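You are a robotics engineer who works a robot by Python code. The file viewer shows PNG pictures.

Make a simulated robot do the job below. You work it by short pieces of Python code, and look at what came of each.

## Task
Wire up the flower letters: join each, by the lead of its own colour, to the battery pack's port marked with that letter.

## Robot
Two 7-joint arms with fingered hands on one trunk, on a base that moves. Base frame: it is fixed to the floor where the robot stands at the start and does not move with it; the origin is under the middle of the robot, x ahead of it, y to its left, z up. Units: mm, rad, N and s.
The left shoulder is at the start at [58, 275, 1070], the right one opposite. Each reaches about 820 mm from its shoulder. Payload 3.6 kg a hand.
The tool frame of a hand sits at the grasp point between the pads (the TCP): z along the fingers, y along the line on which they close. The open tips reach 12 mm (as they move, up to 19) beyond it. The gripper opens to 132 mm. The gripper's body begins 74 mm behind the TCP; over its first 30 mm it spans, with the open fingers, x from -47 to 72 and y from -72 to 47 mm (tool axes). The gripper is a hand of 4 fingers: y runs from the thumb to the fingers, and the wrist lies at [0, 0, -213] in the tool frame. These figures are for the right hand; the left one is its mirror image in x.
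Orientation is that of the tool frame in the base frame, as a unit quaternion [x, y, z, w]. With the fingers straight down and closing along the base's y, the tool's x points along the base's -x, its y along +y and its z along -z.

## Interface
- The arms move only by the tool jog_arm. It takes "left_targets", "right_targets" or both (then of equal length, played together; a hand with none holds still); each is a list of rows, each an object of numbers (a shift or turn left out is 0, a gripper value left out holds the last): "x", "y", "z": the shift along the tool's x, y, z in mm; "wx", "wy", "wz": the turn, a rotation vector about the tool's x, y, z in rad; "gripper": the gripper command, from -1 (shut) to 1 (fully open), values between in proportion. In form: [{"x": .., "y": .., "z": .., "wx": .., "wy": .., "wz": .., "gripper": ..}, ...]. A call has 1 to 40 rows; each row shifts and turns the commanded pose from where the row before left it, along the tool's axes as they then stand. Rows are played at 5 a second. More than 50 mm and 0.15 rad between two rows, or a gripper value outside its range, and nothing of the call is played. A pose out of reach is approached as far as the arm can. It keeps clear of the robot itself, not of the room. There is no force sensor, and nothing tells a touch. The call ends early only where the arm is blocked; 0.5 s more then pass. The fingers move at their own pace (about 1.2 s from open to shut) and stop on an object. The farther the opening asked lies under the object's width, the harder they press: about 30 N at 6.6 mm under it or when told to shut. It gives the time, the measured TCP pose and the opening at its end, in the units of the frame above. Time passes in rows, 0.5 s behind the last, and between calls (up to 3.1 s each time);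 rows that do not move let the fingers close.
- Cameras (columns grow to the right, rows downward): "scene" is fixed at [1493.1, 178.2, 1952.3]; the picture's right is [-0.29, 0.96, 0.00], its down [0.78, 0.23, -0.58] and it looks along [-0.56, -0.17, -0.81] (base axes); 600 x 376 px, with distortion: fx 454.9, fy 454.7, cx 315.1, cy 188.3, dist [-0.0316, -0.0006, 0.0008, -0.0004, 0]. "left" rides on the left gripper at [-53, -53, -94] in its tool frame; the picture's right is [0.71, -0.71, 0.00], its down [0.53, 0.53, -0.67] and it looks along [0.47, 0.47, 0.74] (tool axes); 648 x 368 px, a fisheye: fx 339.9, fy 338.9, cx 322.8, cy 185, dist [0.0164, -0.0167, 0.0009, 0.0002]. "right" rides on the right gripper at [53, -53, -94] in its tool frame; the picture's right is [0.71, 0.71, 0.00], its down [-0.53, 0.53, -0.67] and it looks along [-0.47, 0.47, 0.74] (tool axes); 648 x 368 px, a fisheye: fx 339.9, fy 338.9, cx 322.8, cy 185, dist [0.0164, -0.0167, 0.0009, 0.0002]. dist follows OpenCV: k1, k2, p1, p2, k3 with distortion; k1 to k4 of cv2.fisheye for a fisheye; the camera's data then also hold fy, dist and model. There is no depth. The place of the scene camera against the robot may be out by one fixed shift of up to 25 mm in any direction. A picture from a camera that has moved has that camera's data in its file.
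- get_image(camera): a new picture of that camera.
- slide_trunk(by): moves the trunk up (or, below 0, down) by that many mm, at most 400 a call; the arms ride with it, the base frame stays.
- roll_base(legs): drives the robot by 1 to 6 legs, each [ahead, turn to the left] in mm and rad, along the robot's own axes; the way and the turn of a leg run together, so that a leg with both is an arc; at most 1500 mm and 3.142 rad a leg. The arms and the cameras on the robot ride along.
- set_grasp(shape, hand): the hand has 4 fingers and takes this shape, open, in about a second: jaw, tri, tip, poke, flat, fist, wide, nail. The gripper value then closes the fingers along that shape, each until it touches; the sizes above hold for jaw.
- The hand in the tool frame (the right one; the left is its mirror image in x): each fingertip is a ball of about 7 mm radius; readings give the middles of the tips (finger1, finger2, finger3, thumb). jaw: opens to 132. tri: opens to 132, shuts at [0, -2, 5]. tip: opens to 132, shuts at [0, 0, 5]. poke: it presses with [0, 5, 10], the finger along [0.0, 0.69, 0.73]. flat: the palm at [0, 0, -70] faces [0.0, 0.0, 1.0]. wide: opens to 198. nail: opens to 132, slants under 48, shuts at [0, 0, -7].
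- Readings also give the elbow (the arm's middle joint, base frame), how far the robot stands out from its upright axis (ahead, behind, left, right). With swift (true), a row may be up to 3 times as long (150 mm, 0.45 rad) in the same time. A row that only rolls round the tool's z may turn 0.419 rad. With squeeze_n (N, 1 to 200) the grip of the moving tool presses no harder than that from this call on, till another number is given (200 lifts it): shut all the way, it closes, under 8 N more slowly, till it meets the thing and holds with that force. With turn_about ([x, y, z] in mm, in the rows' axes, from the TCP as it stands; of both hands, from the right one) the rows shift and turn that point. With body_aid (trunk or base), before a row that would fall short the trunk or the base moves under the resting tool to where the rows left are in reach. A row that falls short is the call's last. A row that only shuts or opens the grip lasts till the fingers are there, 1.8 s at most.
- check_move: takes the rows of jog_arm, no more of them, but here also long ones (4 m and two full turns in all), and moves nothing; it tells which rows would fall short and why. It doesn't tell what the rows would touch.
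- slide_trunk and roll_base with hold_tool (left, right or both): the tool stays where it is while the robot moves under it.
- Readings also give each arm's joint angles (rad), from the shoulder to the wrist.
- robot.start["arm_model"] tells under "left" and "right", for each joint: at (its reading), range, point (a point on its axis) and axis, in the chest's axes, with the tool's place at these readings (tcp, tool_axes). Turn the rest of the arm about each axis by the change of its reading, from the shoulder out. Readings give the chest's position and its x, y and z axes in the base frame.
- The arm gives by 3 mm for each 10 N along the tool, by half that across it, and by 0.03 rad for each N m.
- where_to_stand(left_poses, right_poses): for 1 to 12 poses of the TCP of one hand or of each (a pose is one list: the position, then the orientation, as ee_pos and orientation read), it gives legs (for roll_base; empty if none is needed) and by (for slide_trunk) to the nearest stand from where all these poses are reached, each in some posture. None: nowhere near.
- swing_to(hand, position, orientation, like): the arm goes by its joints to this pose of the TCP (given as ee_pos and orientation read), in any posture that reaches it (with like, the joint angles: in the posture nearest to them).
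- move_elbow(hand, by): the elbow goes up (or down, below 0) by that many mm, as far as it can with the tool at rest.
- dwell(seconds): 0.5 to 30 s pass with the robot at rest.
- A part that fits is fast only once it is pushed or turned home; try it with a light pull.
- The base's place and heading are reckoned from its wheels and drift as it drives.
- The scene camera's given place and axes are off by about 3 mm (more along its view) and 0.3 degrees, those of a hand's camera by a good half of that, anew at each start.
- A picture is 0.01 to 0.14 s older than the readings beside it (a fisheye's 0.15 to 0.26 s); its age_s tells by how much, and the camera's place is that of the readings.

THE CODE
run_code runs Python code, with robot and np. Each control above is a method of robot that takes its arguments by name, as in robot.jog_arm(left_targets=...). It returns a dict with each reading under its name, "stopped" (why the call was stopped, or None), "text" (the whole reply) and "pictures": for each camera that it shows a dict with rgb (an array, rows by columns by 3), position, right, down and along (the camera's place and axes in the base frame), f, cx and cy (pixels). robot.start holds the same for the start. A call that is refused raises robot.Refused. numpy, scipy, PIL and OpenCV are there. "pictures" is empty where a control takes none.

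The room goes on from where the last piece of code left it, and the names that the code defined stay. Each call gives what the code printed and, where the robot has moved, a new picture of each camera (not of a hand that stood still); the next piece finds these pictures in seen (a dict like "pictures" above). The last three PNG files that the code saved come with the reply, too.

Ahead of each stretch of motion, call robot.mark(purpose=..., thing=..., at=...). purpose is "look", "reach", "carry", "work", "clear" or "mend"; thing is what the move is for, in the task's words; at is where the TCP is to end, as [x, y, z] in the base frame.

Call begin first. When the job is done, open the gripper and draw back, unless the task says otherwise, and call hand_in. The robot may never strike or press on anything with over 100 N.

Request:
begin()

```text
The code runs in /workdir/runs/start0.
time: 0.0
left_ee_pos: [510.5, 179.4, 1071.9]
left_orientation: [0.0, 1.0, 0.0, 0.0]
left_finger_gap: 132.2
left_shape: jaw
left_fingertips: [[-73.3, -0.7, 4.9], [-0.5, 73.4, 4.9], [73.4, 0.2, 5.2], [0.9, -73.2, 4.9]]
left_joint angles: [1.805, 0.82, -1.007, 1.318, -1.377, 1.99, -0.606]
left_elbow: [338.9, 378.7, 1165.3]
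right_ee_pos: [430.6, -219.7, 1117.7]
right_orientation: [-0.001, 1.0, 0.0, -0.001]
right_finger_gap: 132.0
right_shape: jaw
right_fingertips: [[72.4, -0.1, 4.9], [-0.3, 72.2, 5.3], [-72.3, 0.3, 5.1], [-0.2, -73.0, 5.7]]
right_joint angles: [1.892, 1.065, -1.018, 1.609, -1.131, 2.011, 2.684]
right_elbow: [293.4, -436.2, 1199.9]
trunk travel left (down, up): [-325.0, 351.0]
robot x, y, heading: [1.4, 0.1, 0.003]
stands out: [592.0, 250.0, 453.0, 508.0]
chest position: [17.1, 0.3, 1047.1]
chest axes: [[0.9969, 0.0, -0.0789], [0.0, 1.0, 0.0], [0.0789, 0.0, 0.9969]]
at 0 s; pictures: scene, right, left
```

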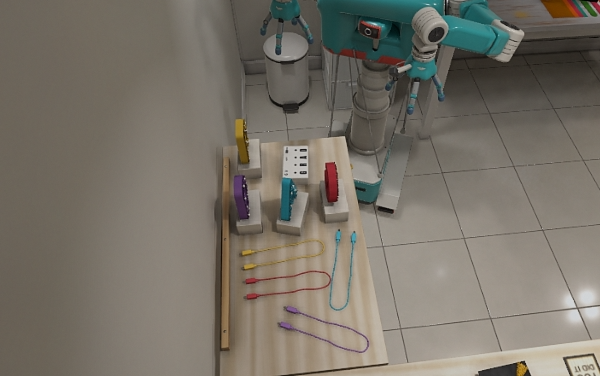

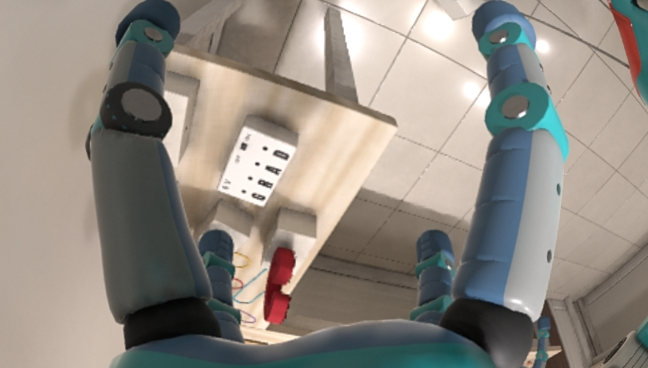

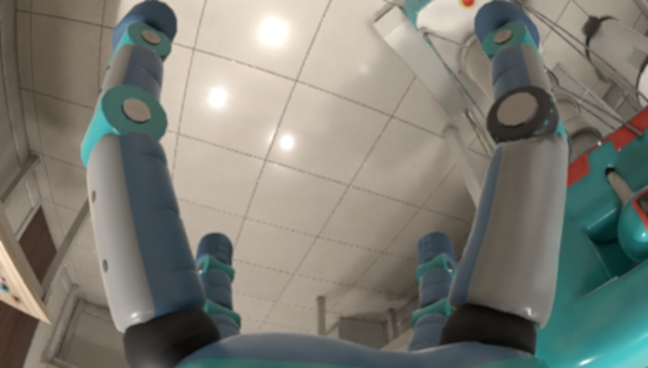

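```python
from PIL import Image
import cv2, json
print(robot.start.keys())
print(robot.start['arm_model'])
P=robot.start['pictures']
for k,v in P.items():
    print(k,{a:(b if a!='rgb' else b.shape) for a,b in v.items()})
s=robot.get_image(camera='scene')
print(s.keys())
im=Image.fromarray(P['scene']['rgb'])
im.crop((200,100,410,376)).resize((210*5,276*5),Image.LANCZOS).save('a.png')
im.crop((220,110,370,250)).resize((150*8,140*8),Image.BICUBIC).save('b.png')
Image.fromarray(P['right']['rgb']).crop((150,60,410,340)).resize((260*4,280*4),Image.BICUBIC).save('c.png')
```

```text
dict_keys(['stopped', 'text', 'time', 'left_ee_pos', 'left_orientation', 'left_finger_gap', 'left_shape', 'left_fingertips', 'left_joint angles', 'left_elbow', 'right_ee_pos', 'right_orientation', 'right_finger_gap', 'right_shape', 'right_fingertips', 'right_joint angles', 'right_elbow', 'trunk travel left (down, up)', 'robot x, y, heading', 'stands out', 'chest position', 'chest axes', 'pictures', 'arm_model'])
{'left': {'at': [1.80467, 0.81961, -1.0074, 1.31685, -1.37741, 1.98898, -0.6065], 'range': [[-1.15192, 2.96706], [-0.40143, 2.56563], [-2.56563, 2.56563], [0.03491, 2.51327], [-2.86234, 2.86234], [-2.00713, 2.00713], [-3.00197, 3.00197]], 'point': [[18.8, 214.6, 1.4], [38.3, 275.3, 25.1], [117.3, 314.1, 56.9], [309.9, 379.0, 142.0], [376.6, 328.0, 189.9], [472.0, 180.9, 277.3], [476.3, 180.9, 222.5]], 'axis': [[0.0003, -0.9553, -0.2955], [-0.2327, -0.2875, 0.9291], [-0.8441, -0.4149, -0.3397], [0.4547, -0.218, -0.8635], [-0.4871, 0.7508, -0.4461], [0.8191, 0.5699, 0.0649], [-0.079, 0.0, 0.9969]], 'slides': [False, False, False, False, False, False, False], 'tcp': [488.8, 180.9, 65.1], 'tool_axes': [[-0.9969, 0.0, -0.079], [0.0, 1.0, 0.0], [0.079, 0.0, -0.9969]]}, 'right': {'at': [1.89281,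 1.06448, -1.01735, 1.60989, -1.13097, 2.01097, 2.68467], 'range': [[-1.15192, 2.96706], [-0.40143, 2.56563], [-2.56563, 2.56563], [0.03491, 2.51327], [-2.86234, 2.86234], [-2.00713, 2.00713], [-3.00197, 3.00197]], 'point': [[18.8, -214.6, 1.4], [37.8, -274.8, 26.7], [101.9, -330.4, 66.4], [262.7, -437.0, 172.7], [316.7, -378.7, 227.6], [388.2, -219.7, 317.0], [392.5, -219.7, 262.1]], 'axis': [[-0.0003, -0.9553, 0.2955], [0.3174, -0.2803, -0.9059], [0.6842, -0.5938, 0.4234], [-0.6151, -0.1579, 0.7725], [0.3648, 0.8116, 0.4564], [-0.8944, 0.4417, -0.0706], [0.0788, 0.0002, -0.9969]], 'slides': [False, False, False, False, False, False, False], 'tcp': [404.9, -219.7, 104.7], 'tool_axes': [[-0.9969, 0.0005, -0.0788], [0.0005, 1.0, 0.0003], [0.0788, 0.0002, -0.9969]]}}
scene {'position': array([1493.1,  178.2, 1952.3]), 'right': array([-0.2854,  0.9584,  0.    ]), 'down': array([ 0.7797,  0.2322, -0.5815]), 'along': array([-0.5573, -0.166 , -0.8135]), 'f': 454.9, 'cx': 315.1, 'cy': 188.3, 'fy': 454.7, 'dist': array([-0.0316, -0.0006,  0.0008, -0.0004,  0.    ]), 'model': 'radial', 'age_s': 0.097, 'rgb': (376, 600, 3)}
right {'position': array([ 377.5, -271.7, 1212.7]), 'right': array([-7.063e-01,  7.079e-01,  1.000e-04]), 'down': array([0.5274, 0.5262, 0.6671]), 'along': array([ 0.4722,  0.4713, -0.745 ]), 'f': 339.9, 'cx': 322.8, 'cy': 185.0, 'fy': 338.9, 'dist': array([ 0.0164, -0.0167,  0.0009,  0.0002]), 'model': 'fisheye', 'age_s': 0.224, 'rgb': (368, 648, 3)}
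left {'position': array([ 563.1,  129.3, 1166.1]), 'right': array([-7.077e-01, -7.065e-01, -2.000e-04]), 'down': array([-0.5259,  0.5266,  0.668 ]), 'along': array([-0.4718,  0.4727, -0.7443]), 'f': 339.9, 'cx': 322.8, 'cy': 185.0, 'fy': 338.9, 'dist': array([ 0.0164, -0.0167,  0.0009,  0.0002]), 'model': 'fisheye', 'age_s': 0.214, 'rgb': (368, 648, 3)}
dict_keys(['stopped', 'text', 'taken', 'pictures'])
at 0 s; pictures: a.png, b.png, c.png
```

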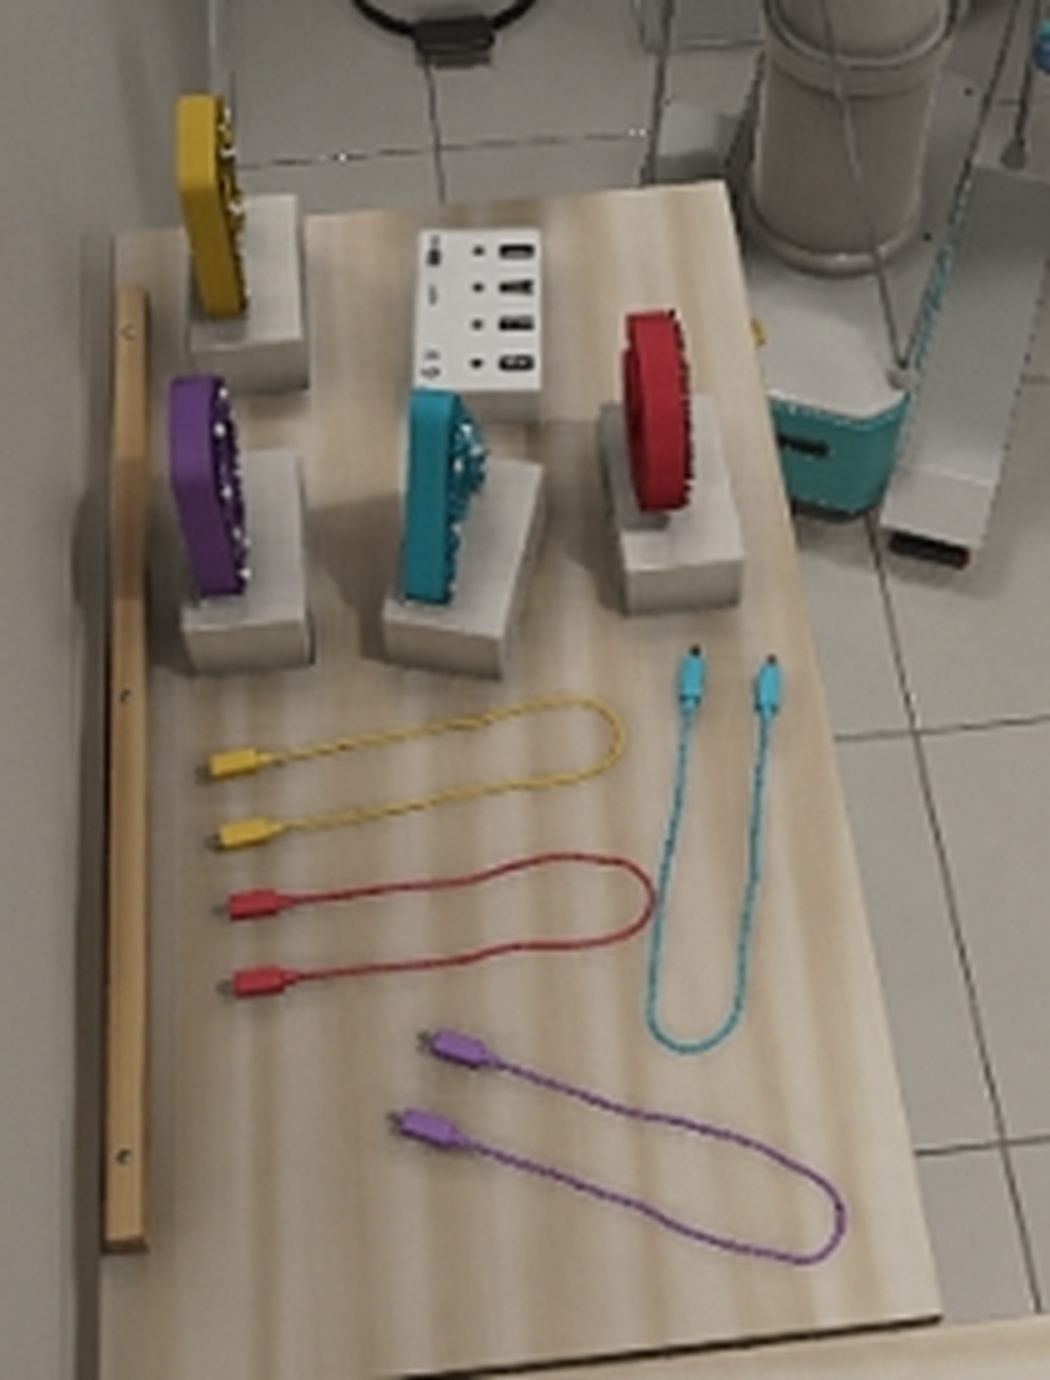

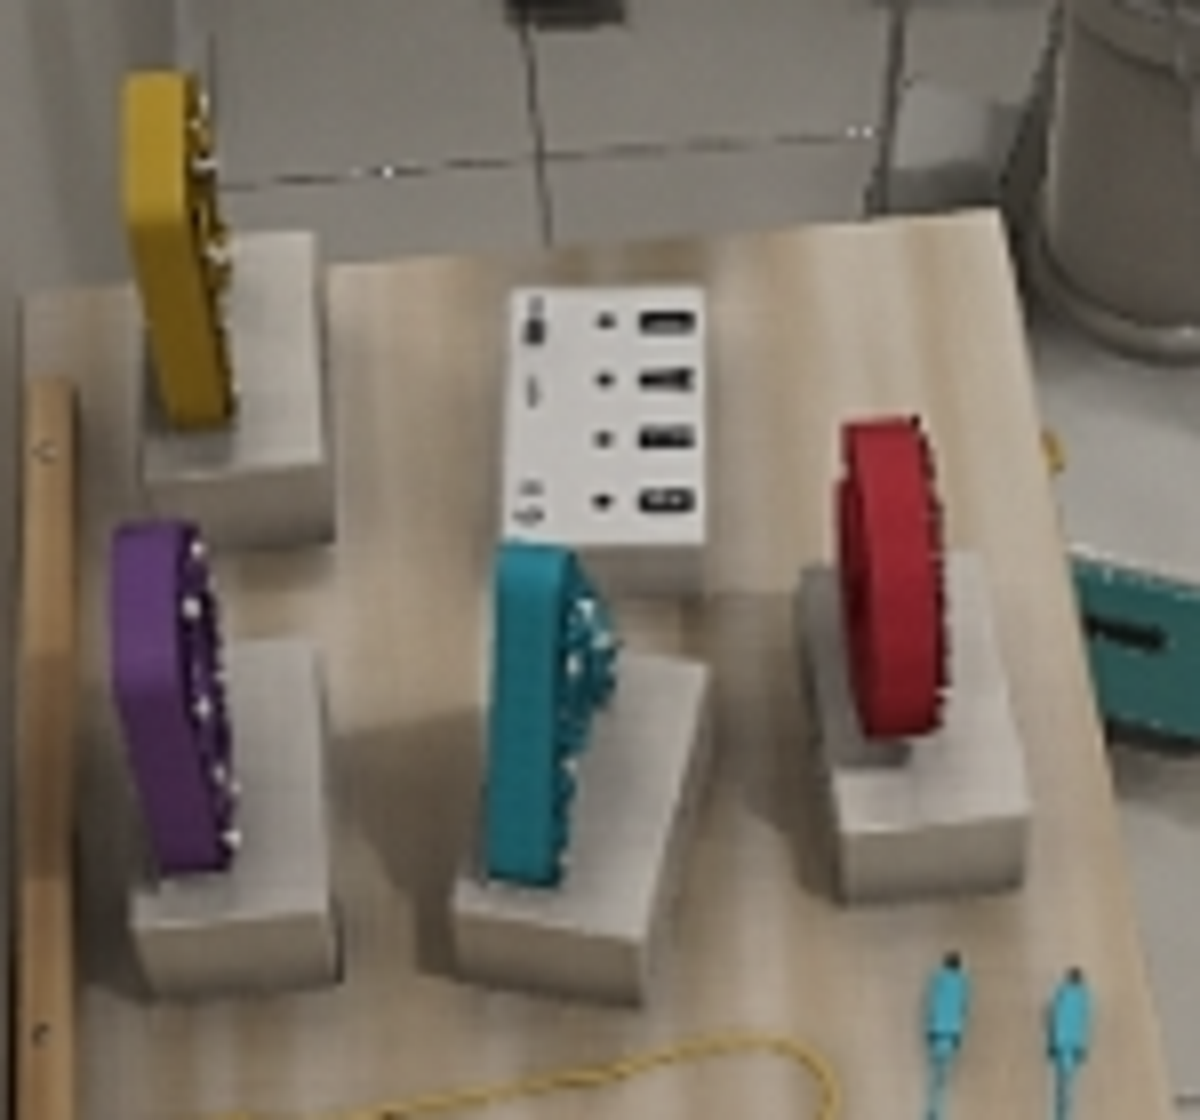

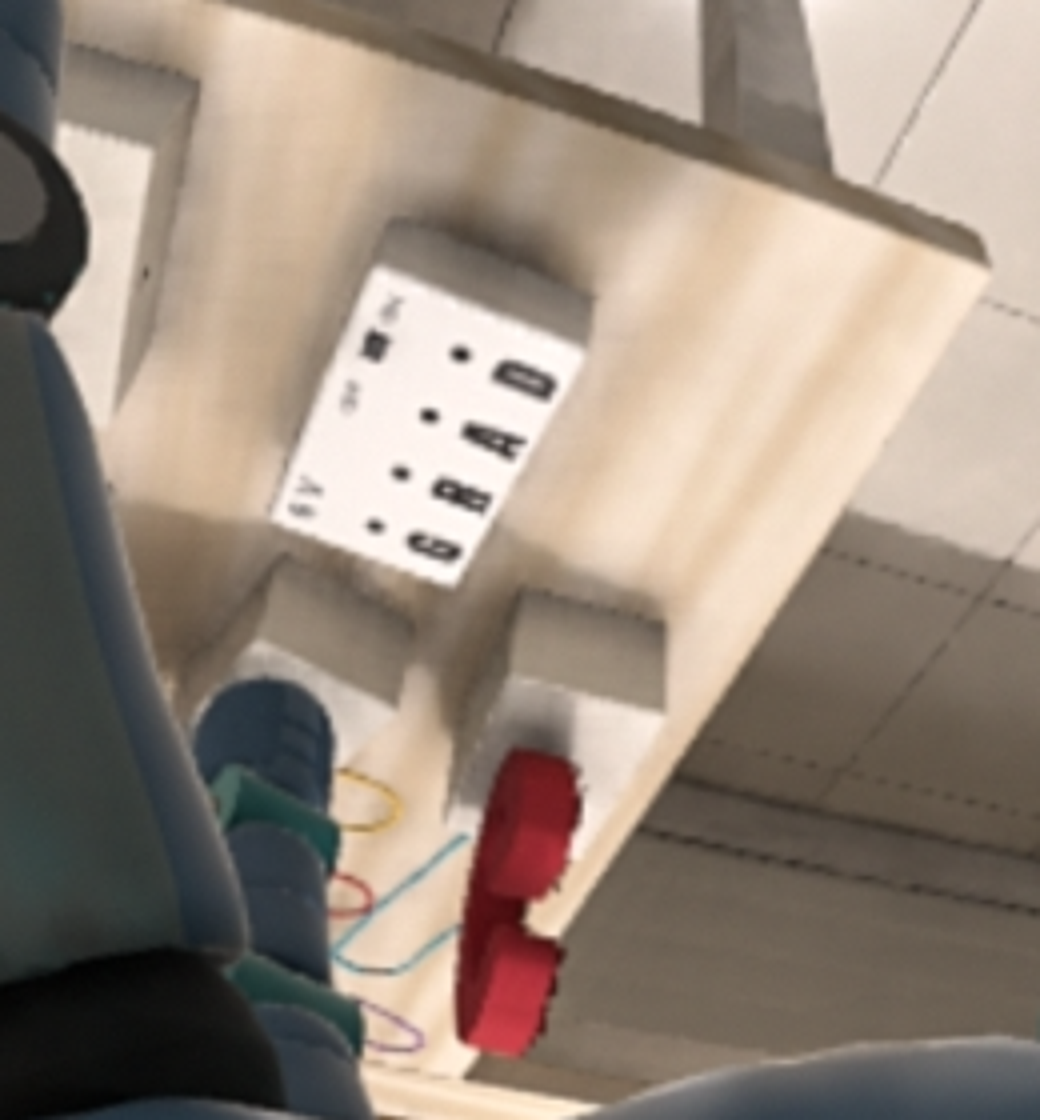

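```python
from scipy.spatial.transform import Rotation as Rot
from scipy.optimize import least_squares
np.set_printoptions(precision=1,suppress=True,linewidth=150)
def Kof(c): return np.array([[c['f'],0,c['cx']],[0,c['fy'],c['cy']],[0,0,1.]])
def Rof(c):
    M=np.array([c['right'],c['down'],c['along']]).T
    U,S,Vt=np.linalg.svd(M); return U@Vt
def ray(c,u,v):
    p=np.array([[[u,v]]],float)
    if c['model']=='fisheye':
        xd=(u-c['cx'])/c['f']; yd=(v-c['cy'])/c['fy']; rd=np.hypot(xd,yd); th=rd; k=c['dist']
        for i in range(20): th=rd/(1+k[0]*th**2+k[1]*th**4+k[2]*th**6+k[3]*th**8)
        d=np.array([np.sin(th)*xd/max(rd,1e-9),np.sin(th)*yd/max(rd,1e-9),np.cos(th)])
    else:
        n=cv2.undistortPoints(p,Kof(c),np.array(c['dist']))[0,0]; d=np.array([n[0],n[1],1.]); d/=np.linalg.norm(d)
    return np.array(c['position'],float),Rof(c)@d
def proj(c,X):
    X=np.atleast_2d(np.array(X,float)); Y=(X-c['position'])@Rof(c)
    if c['model']=='fisheye':
        r=np.hypot(Y[:,0],Y[:,1]); th=np.arctan2(r,Y[:,2]); k=c['dist']
        rd=th*(1+k[0]*th**2+k[1]*th**4+k[2]*th**6+k[3]*th**8)
        o=np.c_[c['cx']+c['f']*rd*Y[:,0]/np.maximum(r,1e-9),c['cy']+c['fy']*rd*Y[:,1]/np.maximum(r,1e-9)]
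    else:
        o=cv2.projectPoints(Y,np.zeros(3),np.zeros(3),Kof(c),np.array(c['dist']))[0][:,0]
    return o
def onz(c,u,v,z):
    o,d=ray(c,u,v); return o+d*(z-o[2])/d[2]
def tri(obs):
    A=np.zeros((3,3));b=np.zeros(3);L=[]
    for c,u,v in obs:
        o,d=ray(c,u,v);M=np.eye(3)-np.outer(d,d);A+=M;b+=M@o;L.append((o,M))
    X=np.linalg.solve(A,b); return X,[round(float(np.linalg.norm(M@(X-o))),1) for o,M in L]
S0=P['scene'];R0=P['right']
A=lambda x,y:(200+(x+.5)/5-.5,100+(y+.5)/5-.5)
B=lambda x,y:(220+(x+.5)/8-.5,110+(y+.5)/8-.5)
C=lambda x,y:(150+(x+.5)/4-.5,60+(y+.5)/4-.5)
for n,a,b in [('corner',B(998,210),C(990,266)),('D',B(605,320),C(461,354)),('A',B(604,379),C(430,415)),('R',B(603,439),C(401,473)),('G',B(602,500),C(376,526)),
  ('p1',B(510,288),C(374,265)),('p2',B(704,288),C(584,350)),('p3',B(704,543),C(455,586)),('p4',B(502,543),C(272,518))]:
    print(n,tri([(S0,*a),(R0,*b)]))
```

```text
corner (array([478.5, -22.8, 813.7]), [1.2, 1.2])
D (array([ 613.3, -146.7,  854.2]), [2.7, 2.7])
A (array([ 641.4, -138. ,  853.3]), [2.7, 2.7])
R (array([ 669.8, -129.2,  852.9]), [2.6, 2.6])
G (array([ 697.7, -120.4,  852.5]), [2.8, 2.8])
p1 (array([ 606.9, -188.4,  852.4]), [2.9, 2.9])
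p2 (array([ 584.7, -116.3,  851.7]), [1.1, 1.1])
p3 (array([704. , -78.1, 849.5]), [2.5, 2.5])
p4 (array([ 726. , -150.5,  849.5]), [3.3, 3.3])
at 0 s; pictures: none, as the robot has not moved
```

```python
def avg(cam,n=8):
    ims=[robot.get_image(camera=cam)['pictures'][cam] for i in range(n)]
    c=dict(ims[-1]); c['rgb']=np.mean([i['rgb'].astype(float) for i in ims],0); return c
Sa=avg('scene',10); Ra=avg('right',6)
print(np.std(Sa['rgb']-S0['rgb']))
def u8(a): return np.clip(a,0,255).astype(np.uint8)
def plane_view(c,O,ex,ey,w,h,s=1.0):
    # pixel (i,j) -> O+ex*i/s+ey*j/s
    I,J=np.meshgrid(np.arange(int(w*s)),np.arange(int(h*s)))
    X=np.array(O,float)+I.reshape(-1,1)/s*np.array(ex)+J.reshape(-1,1)/s*np.array(ey)
    uv=proj(c,X).astype(np.float32).reshape(I.shape+(2,))
    return u8(cv2.remap(c['rgb'].astype(np.float32),uv[...,0],uv[...,1],cv2.INTER_CUBIC))
v=plane_view(Sa,[400,-450,812],[0,1,0],[1,0,0],900,1050,1.2)
v=np.ascontiguousarray(v)
for x in range(400,1450,100):
    cv2.line(v,(0,int((x-400)*1.2)),(2000,int((x-400)*1.2)),(0,0,0),1); cv2.putText(v,str(x),(0,int((x-400)*1.2)+14),0,.5,(255,255,0))
for y in range(-400,450,100):
    cv2.line(v,(int((y+450)*1.2),0),(int((y+450)*1.2),2000),(0,0,0),1); cv2.putText(v,str(y),(int((y+450)*1.2),30),0,.5,(255,255,0))
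Image.fromarray(v).save('a.png')
Image.fromarray(u8(Sa['rgb'])).resize((1500,940),Image.BICUBIC).save('b.png')
Image.fromarray(u8(Ra['rgb'])).resize((1620,920),Image.BICUBIC).save('c.png')
```

```text
0.8047086635638975
at 0 s; pictures: a.png, b.png, c.png
```

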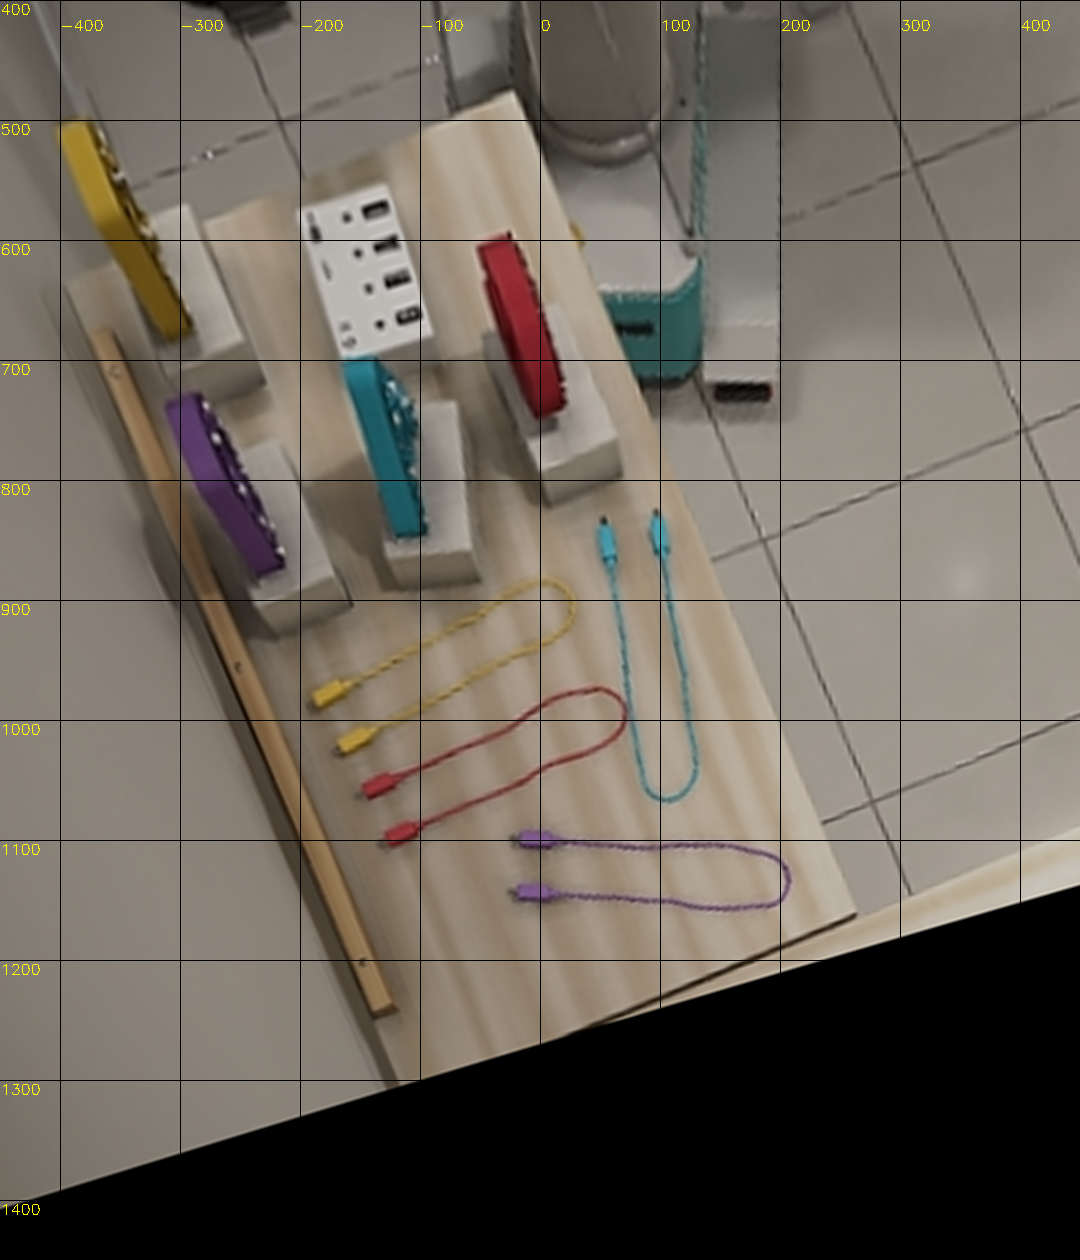

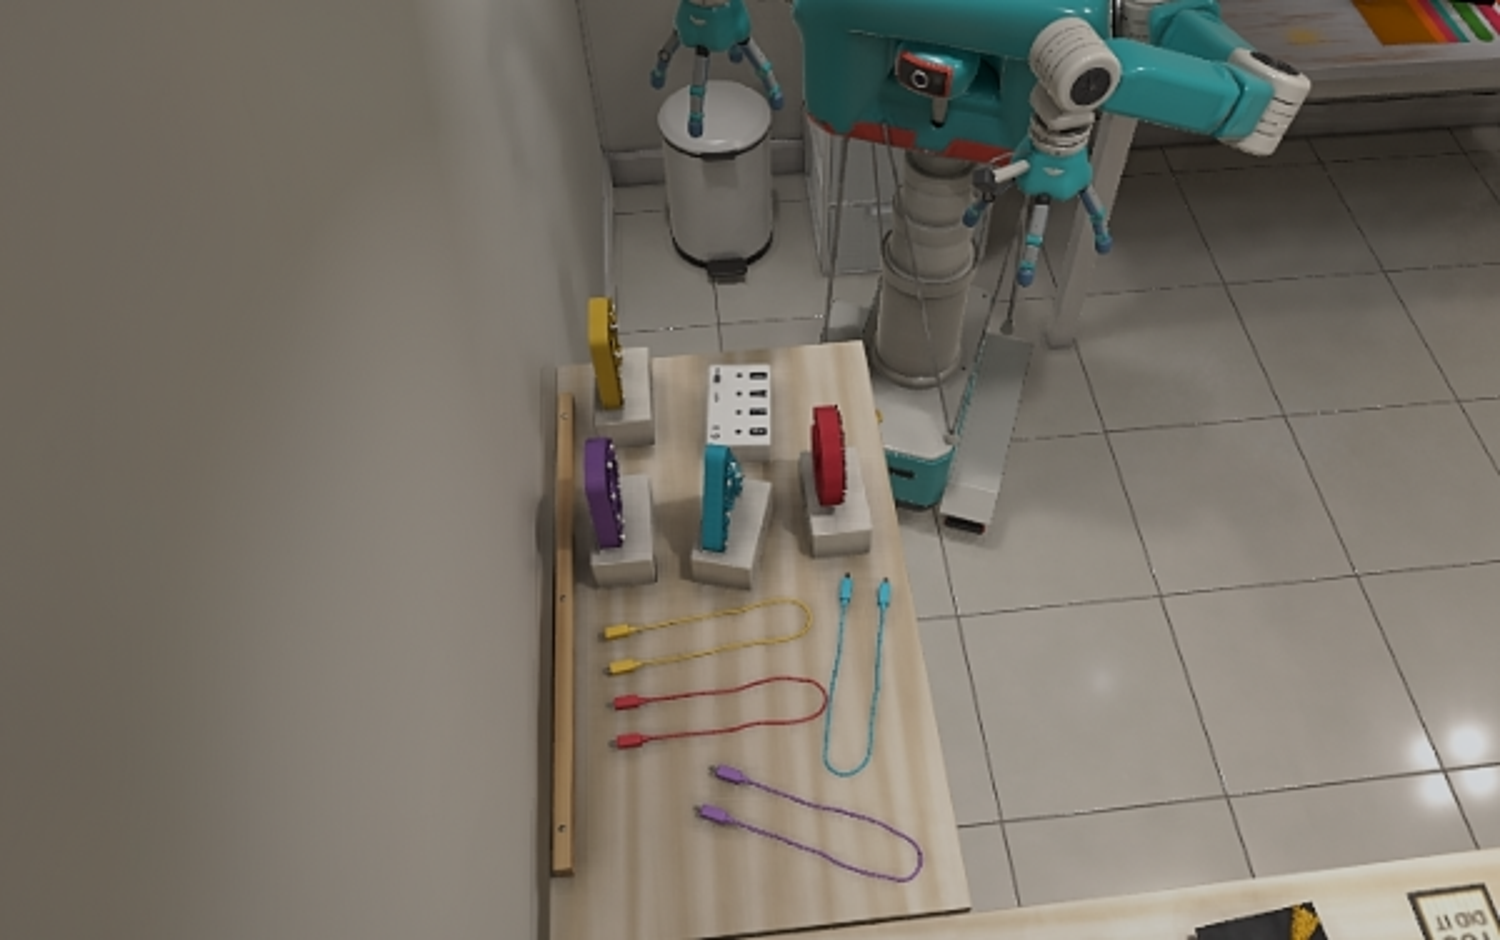

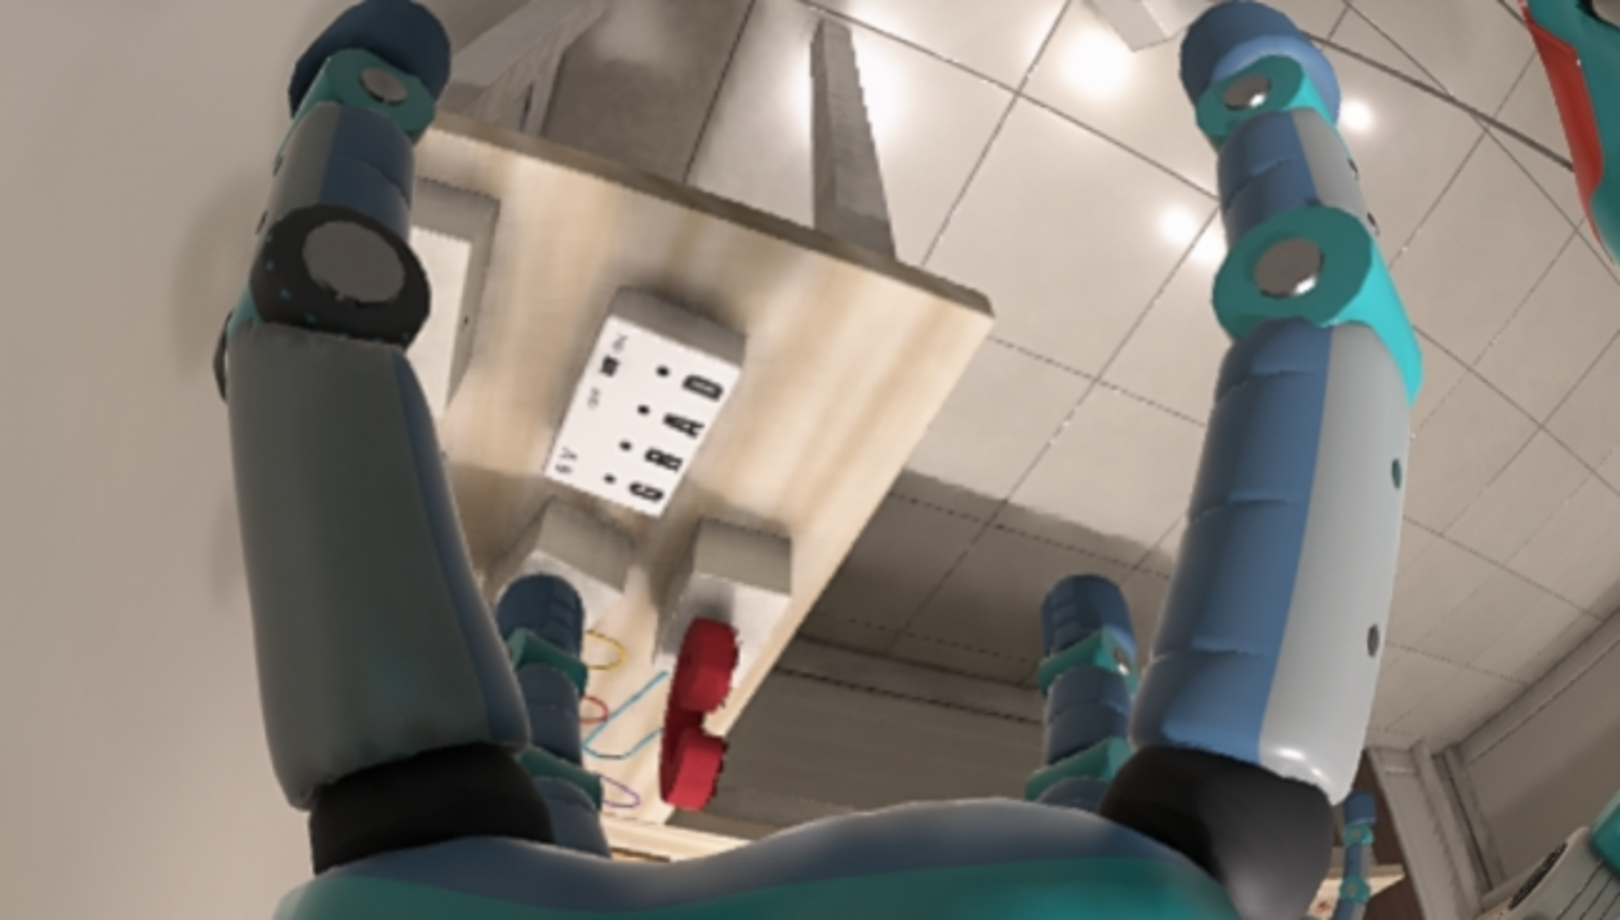

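```python
def pose(r,h): return np.array(r[h+'_ee_pos'],float),Rot.from_quat(r[h+'_orientation'])
def tipsW(r,h):
    p,R=pose(r,h); return p+R.apply(np.array(r[h+'_fingertips']))
def crop(c,box,s,pts=None,name=None,grid=0,gamma=1.0):
    a=u8(255*(np.clip(c['rgb'],0,255)/255.)**gamma)
    im=Image.fromarray(a).crop(box).resize((int((box[2]-box[0])*s),int((box[3]-box[1])*s)),Image.BICUBIC)
    v=np.array(im)
    if grid:
        for x in range(-(-box[0]//grid)*grid,box[2],grid):
            X=int((x+.5-box[0])*s); cv2.line(v,(X,0),(X,8),(255,255,0),1); cv2.putText(v,str(x),(X+2,20),0,.4,(255,255,0))
        for y in range(-(-box[1]//grid)*grid,box[3],grid):
            Y=int((y+.5-box[1])*s); cv2.line(v,(0,Y),(8,Y),(255,255,0),1); cv2.putText(v,str(y),(10,Y+4),0,.4,(255,255,0))
    if pts is not None:
        for u,w in np.atleast_2d(pts):
            cv2.drawMarker(v,(int(round((u+.5-box[0])*s-.5)),int(round((w+.5-box[1])*s-.5))),(0,255,0),cv2.MARKER_CROSS,9,1)
    if name: Image.fromarray(v).save(name)
    return v
T=np.vstack([tipsW(robot.start,'right'),tipsW(robot.start,'left')])
print(proj(Sa,T))
crop(Sa,(250,0,460,130),7,proj(Sa,T),'a.png',10,0.7)
crop(Sa,(320,100,440,230),8,None,'b.png',10,0.8)
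crop(Ra,(150,60,260,200),8,None,'c.png',10,1.0)
print('redtop',tri([(Sa,*B(878,420)),(Ra,*C(510,990))]))
for z in (0,100,200): print(z,onz(Sa,393,212,z),onz(Sa,378,208,z),onz(Sa,413,137,z),onz(Sa,372,203,z))
```

```text
[[296.2  28. ]
 [312.   46.7]
 [280.8  57.4]
 [265.5  38.2]
 [411.2 116.6]
 [442.1 104.1]
 [419.9  81.7]
 [390.1  93.1]]
redtop (array([734.8,  -7.3, 984.5]), [0.1, 0.1])
0 [184.6 202.3   0. ] [182.6 124.    0. ] [-353.  216.    0.] [161.2  87.8   0. ]
100 [251.6 201.1 100. ] [249.7 126.7 100. ] [-258.5  214.1  100. ] [229.4  92.5 100. ]
200 [318.6 199.9 200. ] [316.8 129.5 200. ] [-163.9  212.2  200. ] [297.7  97.1 200. ]
at 0 s; pictures: a.png, b.png, c.png
```

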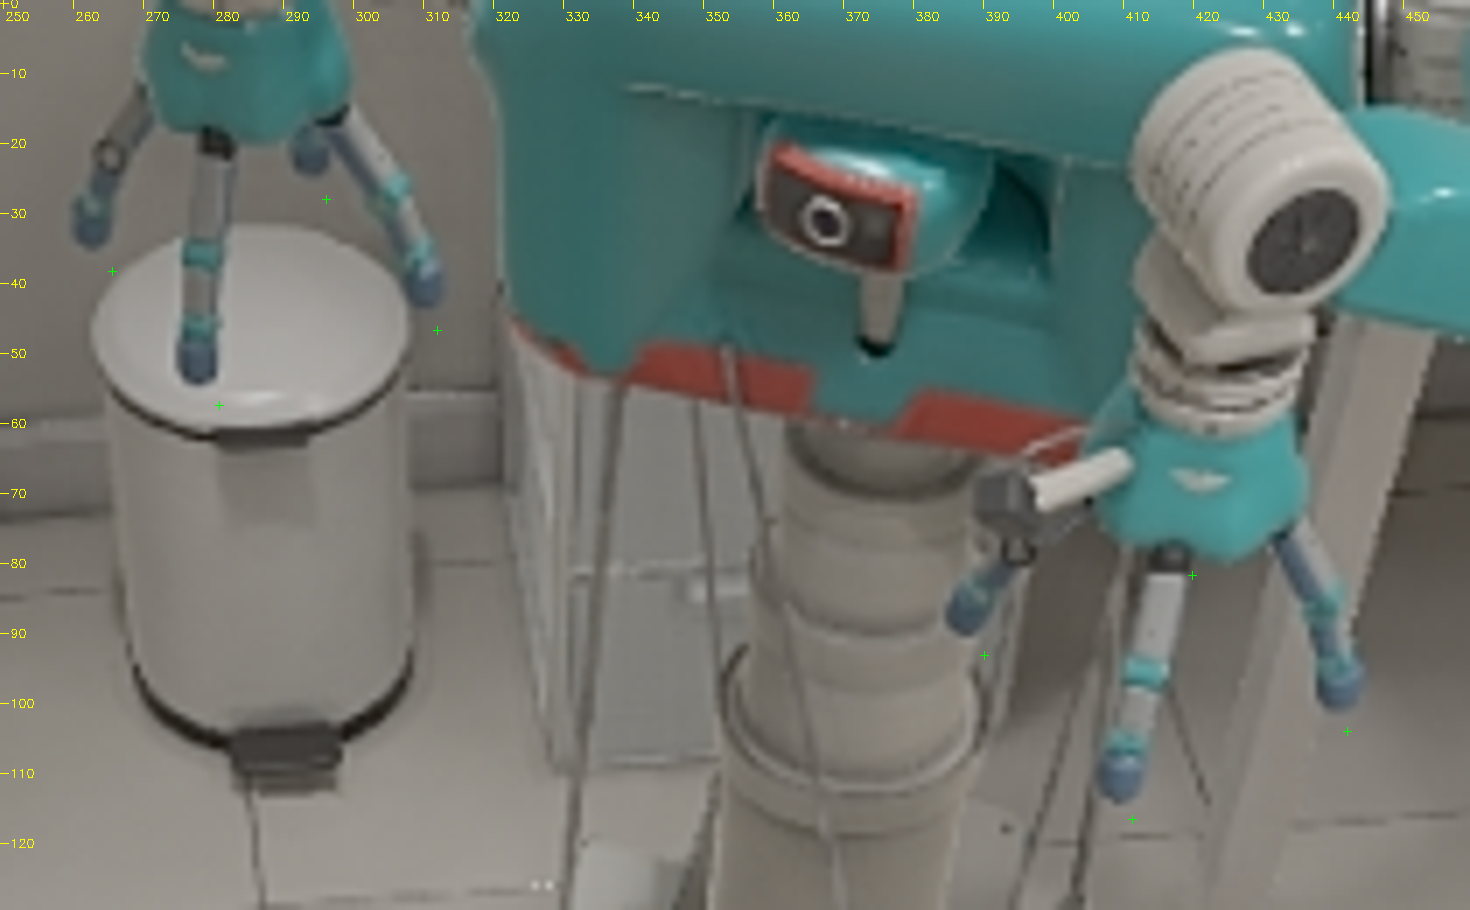

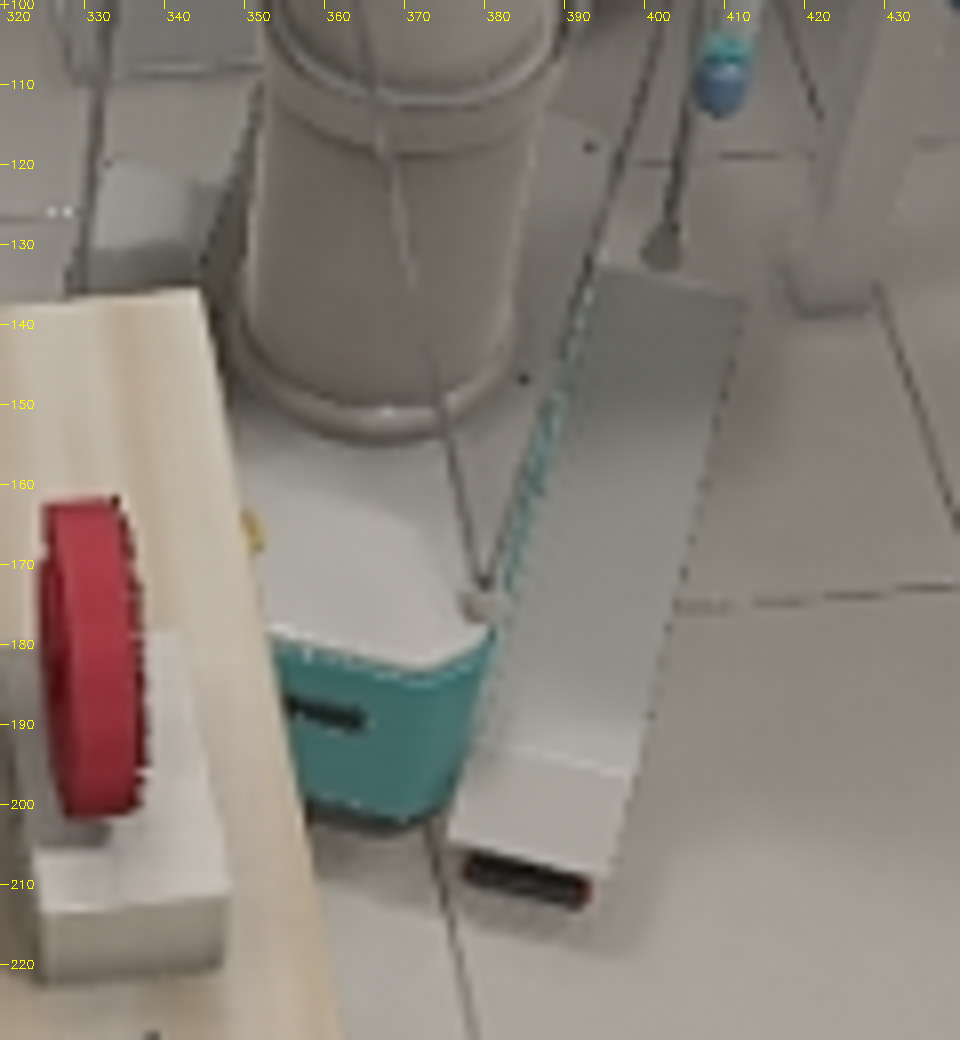

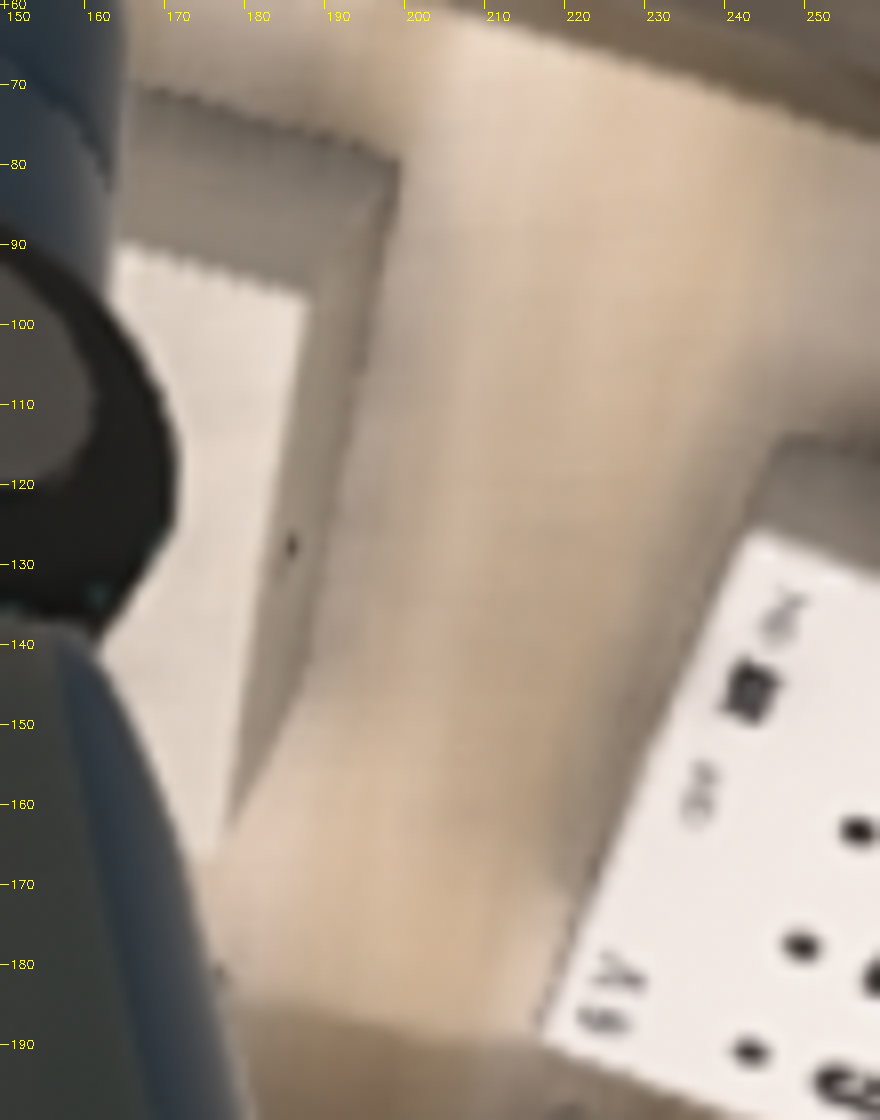

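```python
obs=np.array([[294.0,21.3],[310.0,40.0],[277.6,51.0],[262.5,31.7],[409.3,110.5],[440.8,97.5],[387.3,86.8]])
TT=T[[0,1,2,3,4,5,7]]
pairs=[(B(998,210),C(990,266)),(B(605,320),C(461,354)),(B(604,379),C(430,415)),(B(603,439),C(401,473)),(B(602,500),C(376,526))]
def adj(c,x):
    c=dict(c); R=Rot.from_rotvec(x[3:6]).as_matrix()@Rof(c); c['position']=np.array(c['position'])+x[:3]; c['right'],c['down'],c['along']=R.T; return c
def res(x):
    c=adj(Sa,x); r=list(((proj(c,TT)-obs)/0.5).ravel())
    for a,b in pairs:
        o1,d1=ray(c,*a);o2,d2=ray(Ra,*b);n=np.cross(d1,d2);r.append((o1-o2)@n/np.linalg.norm(n)/4)
    return np.r_[r,x[:3]/15,x[3:]/0.004]
f=least_squares(res,np.zeros(6),x_scale=[1,1,1,.001,.001,.001]); print(f.x[:3],f.x[3:]*1000,f.fun)
SX=f.x; Sc=adj(Sa,SX)
for a,b in pairs: print(tri([(Sc,*a),(Ra,*b)]))
print('redtop',tri([(Sc,*B(878,420)),(Ra,*C(510,990))]))
```

```text
[  1.7   9.1 -15.6] [ 0.6 -2.3  0.7] [-0.7  0.4 -1.   0.3  0.7 -0.5  0.3 -0.1 -0.  -0.5 -0.7  0.5  1.6 -0.  -0.2 -0.  -0.1 -0.1 -0.1  0.1  0.6 -1.   0.1 -0.6  0.2]
(array([483.2, -13. , 796.6]), [0.4, 0.4])
(array([ 621.7, -139.1,  839.7]), [0.0, 0.0])
(array([ 650.3, -130.2,  839.6]), [0.1, 0.1])
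(array([ 679.2, -121.3,  840. ]), [0.3, 0.3])
(array([ 707.5, -112.4,  840.3]), [0.2, 0.2])
redtop (array([747. ,   2.9, 976.6]), [1.1, 1.1])
at 0 s; pictures: none, as the robot has not moved
```

```python
ZT=797.
c0=onz(Sc,*B(998,210),ZT); c1=onz(Sc,*A(940,1316),ZT); c2=onz(Sc,*B(20,290),ZT); print(c0,c1,c2)
eu=(c1-c0)/np.linalg.norm(c1-c0); ev=np.array([eu[1],-eu[0],0]); ez=np.array([0,0,1.]); O=np.array([c0[0],c0[1],0])
print(np.degrees(np.arctan2(eu[1],eu[0])))
def W(u,v,z): return O+u*eu+v*ev+z*ez
def UV(X): X=np.array(X)-O; return np.stack([X@eu,X@ev,X[...,2]],-1)
print(UV(c1),UV(c2),UV([0,0,0]))
def plan(c,z,u0=800,u1=-50,v0=450,v1=-50,s=1.8,name=None,step=50):
    # seen from the front: u grows to the left, v upward
    v=np.ascontiguousarray(plane_view(c,W(u0,v0,z),-eu,-ev,u0-u1,v0-v1,s))
    if step:
      for u in range(-(-u1//step)*step,u0,step):
        X=int((u0-u)*s); cv2.line(v,(X,0),(X,10),(255,255,0),1); cv2.putText(v,str(u),(X+2,22),0,.4,(255,255,0))
        for w in range(-(-v1//step)*step,v0,step): cv2.drawMarker(v,(X,int((v0-w)*s)),(0,0,255),cv2.MARKER_CROSS,5,1)
      for w in range(-(-v1//step)*step,v0,step):
        Y=int((v0-w)*s); cv2.putText(v,str(w),(2,Y+4),0,.4,(255,255,0))
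    if name: Image.fromarray(v).save(name)
    return v
plan(Sc,ZT+4,name='a.png'); plan(Sc,ZT+45,450,-50,s=2.4,name='b.png')
for n,b in dict(yt=B(160,75),yt2=B(158,215),pt=B(150,525),pt2=B(150,690),ct=B(535,545),ct2=B(530,590)).items(): print(n,UV(onz(Sc,*b,975)))
for n,b in dict(rb1=B(845,900),rb2=B(1022,885),rt1=B(838,833),rt2=B(1030,813),cb1=B(457,975),cb2=B(640,1005),ct1=B(455,905),ct2=B(640,938),ct3=B(708,665)).items(): print(n,UV(onz(Sc,*b,ZT)),UV(onz(Sc,*b,ZT+45)))
```

```text
[483.3 -12.7 797. ] [1165.5  272.4  797. ] [ 641.1 -388.   797. ]
22.678006927166116
[739.4  -0.  797. ] [  0.9 407.2 797. ] [-441. -198.    0.]
yt [ 60.2 326.3 975. ]
yt2 [128.7 327.6 975. ]
pt [266.4 331.4 975. ]
pt2 [333.1 331.9 975. ]
ct [288.2 205.1 975. ]
ct2 [306.4 207.9 975. ]
rb1 [327.9 103.6 797. ] [354.9 107.6 842. ]
rb2 [328.4  38.4 797. ] [355.4  45.  842. ]
rt1 [299.  102.8 797. ] [327.1 106.8 842. ]
rt2 [297.8  30.9 797. ] [326.   37.8 842. ]
cb1 [344.5 246.3 797. ] [370.8 244.7 842. ]
cb2 [363.7 181.8 797. ] [389.3 182.7 842. ]
ct1 [315.1 245.3 797. ] [342.5 243.7 842. ]
ct2 [336.1 179.4 797. ] [362.7 180.4 842. ]
ct3 [218.6 143.3 797. ] [249.8 145.7 842. ]
at 0 s; pictures: a.png, b.png
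```

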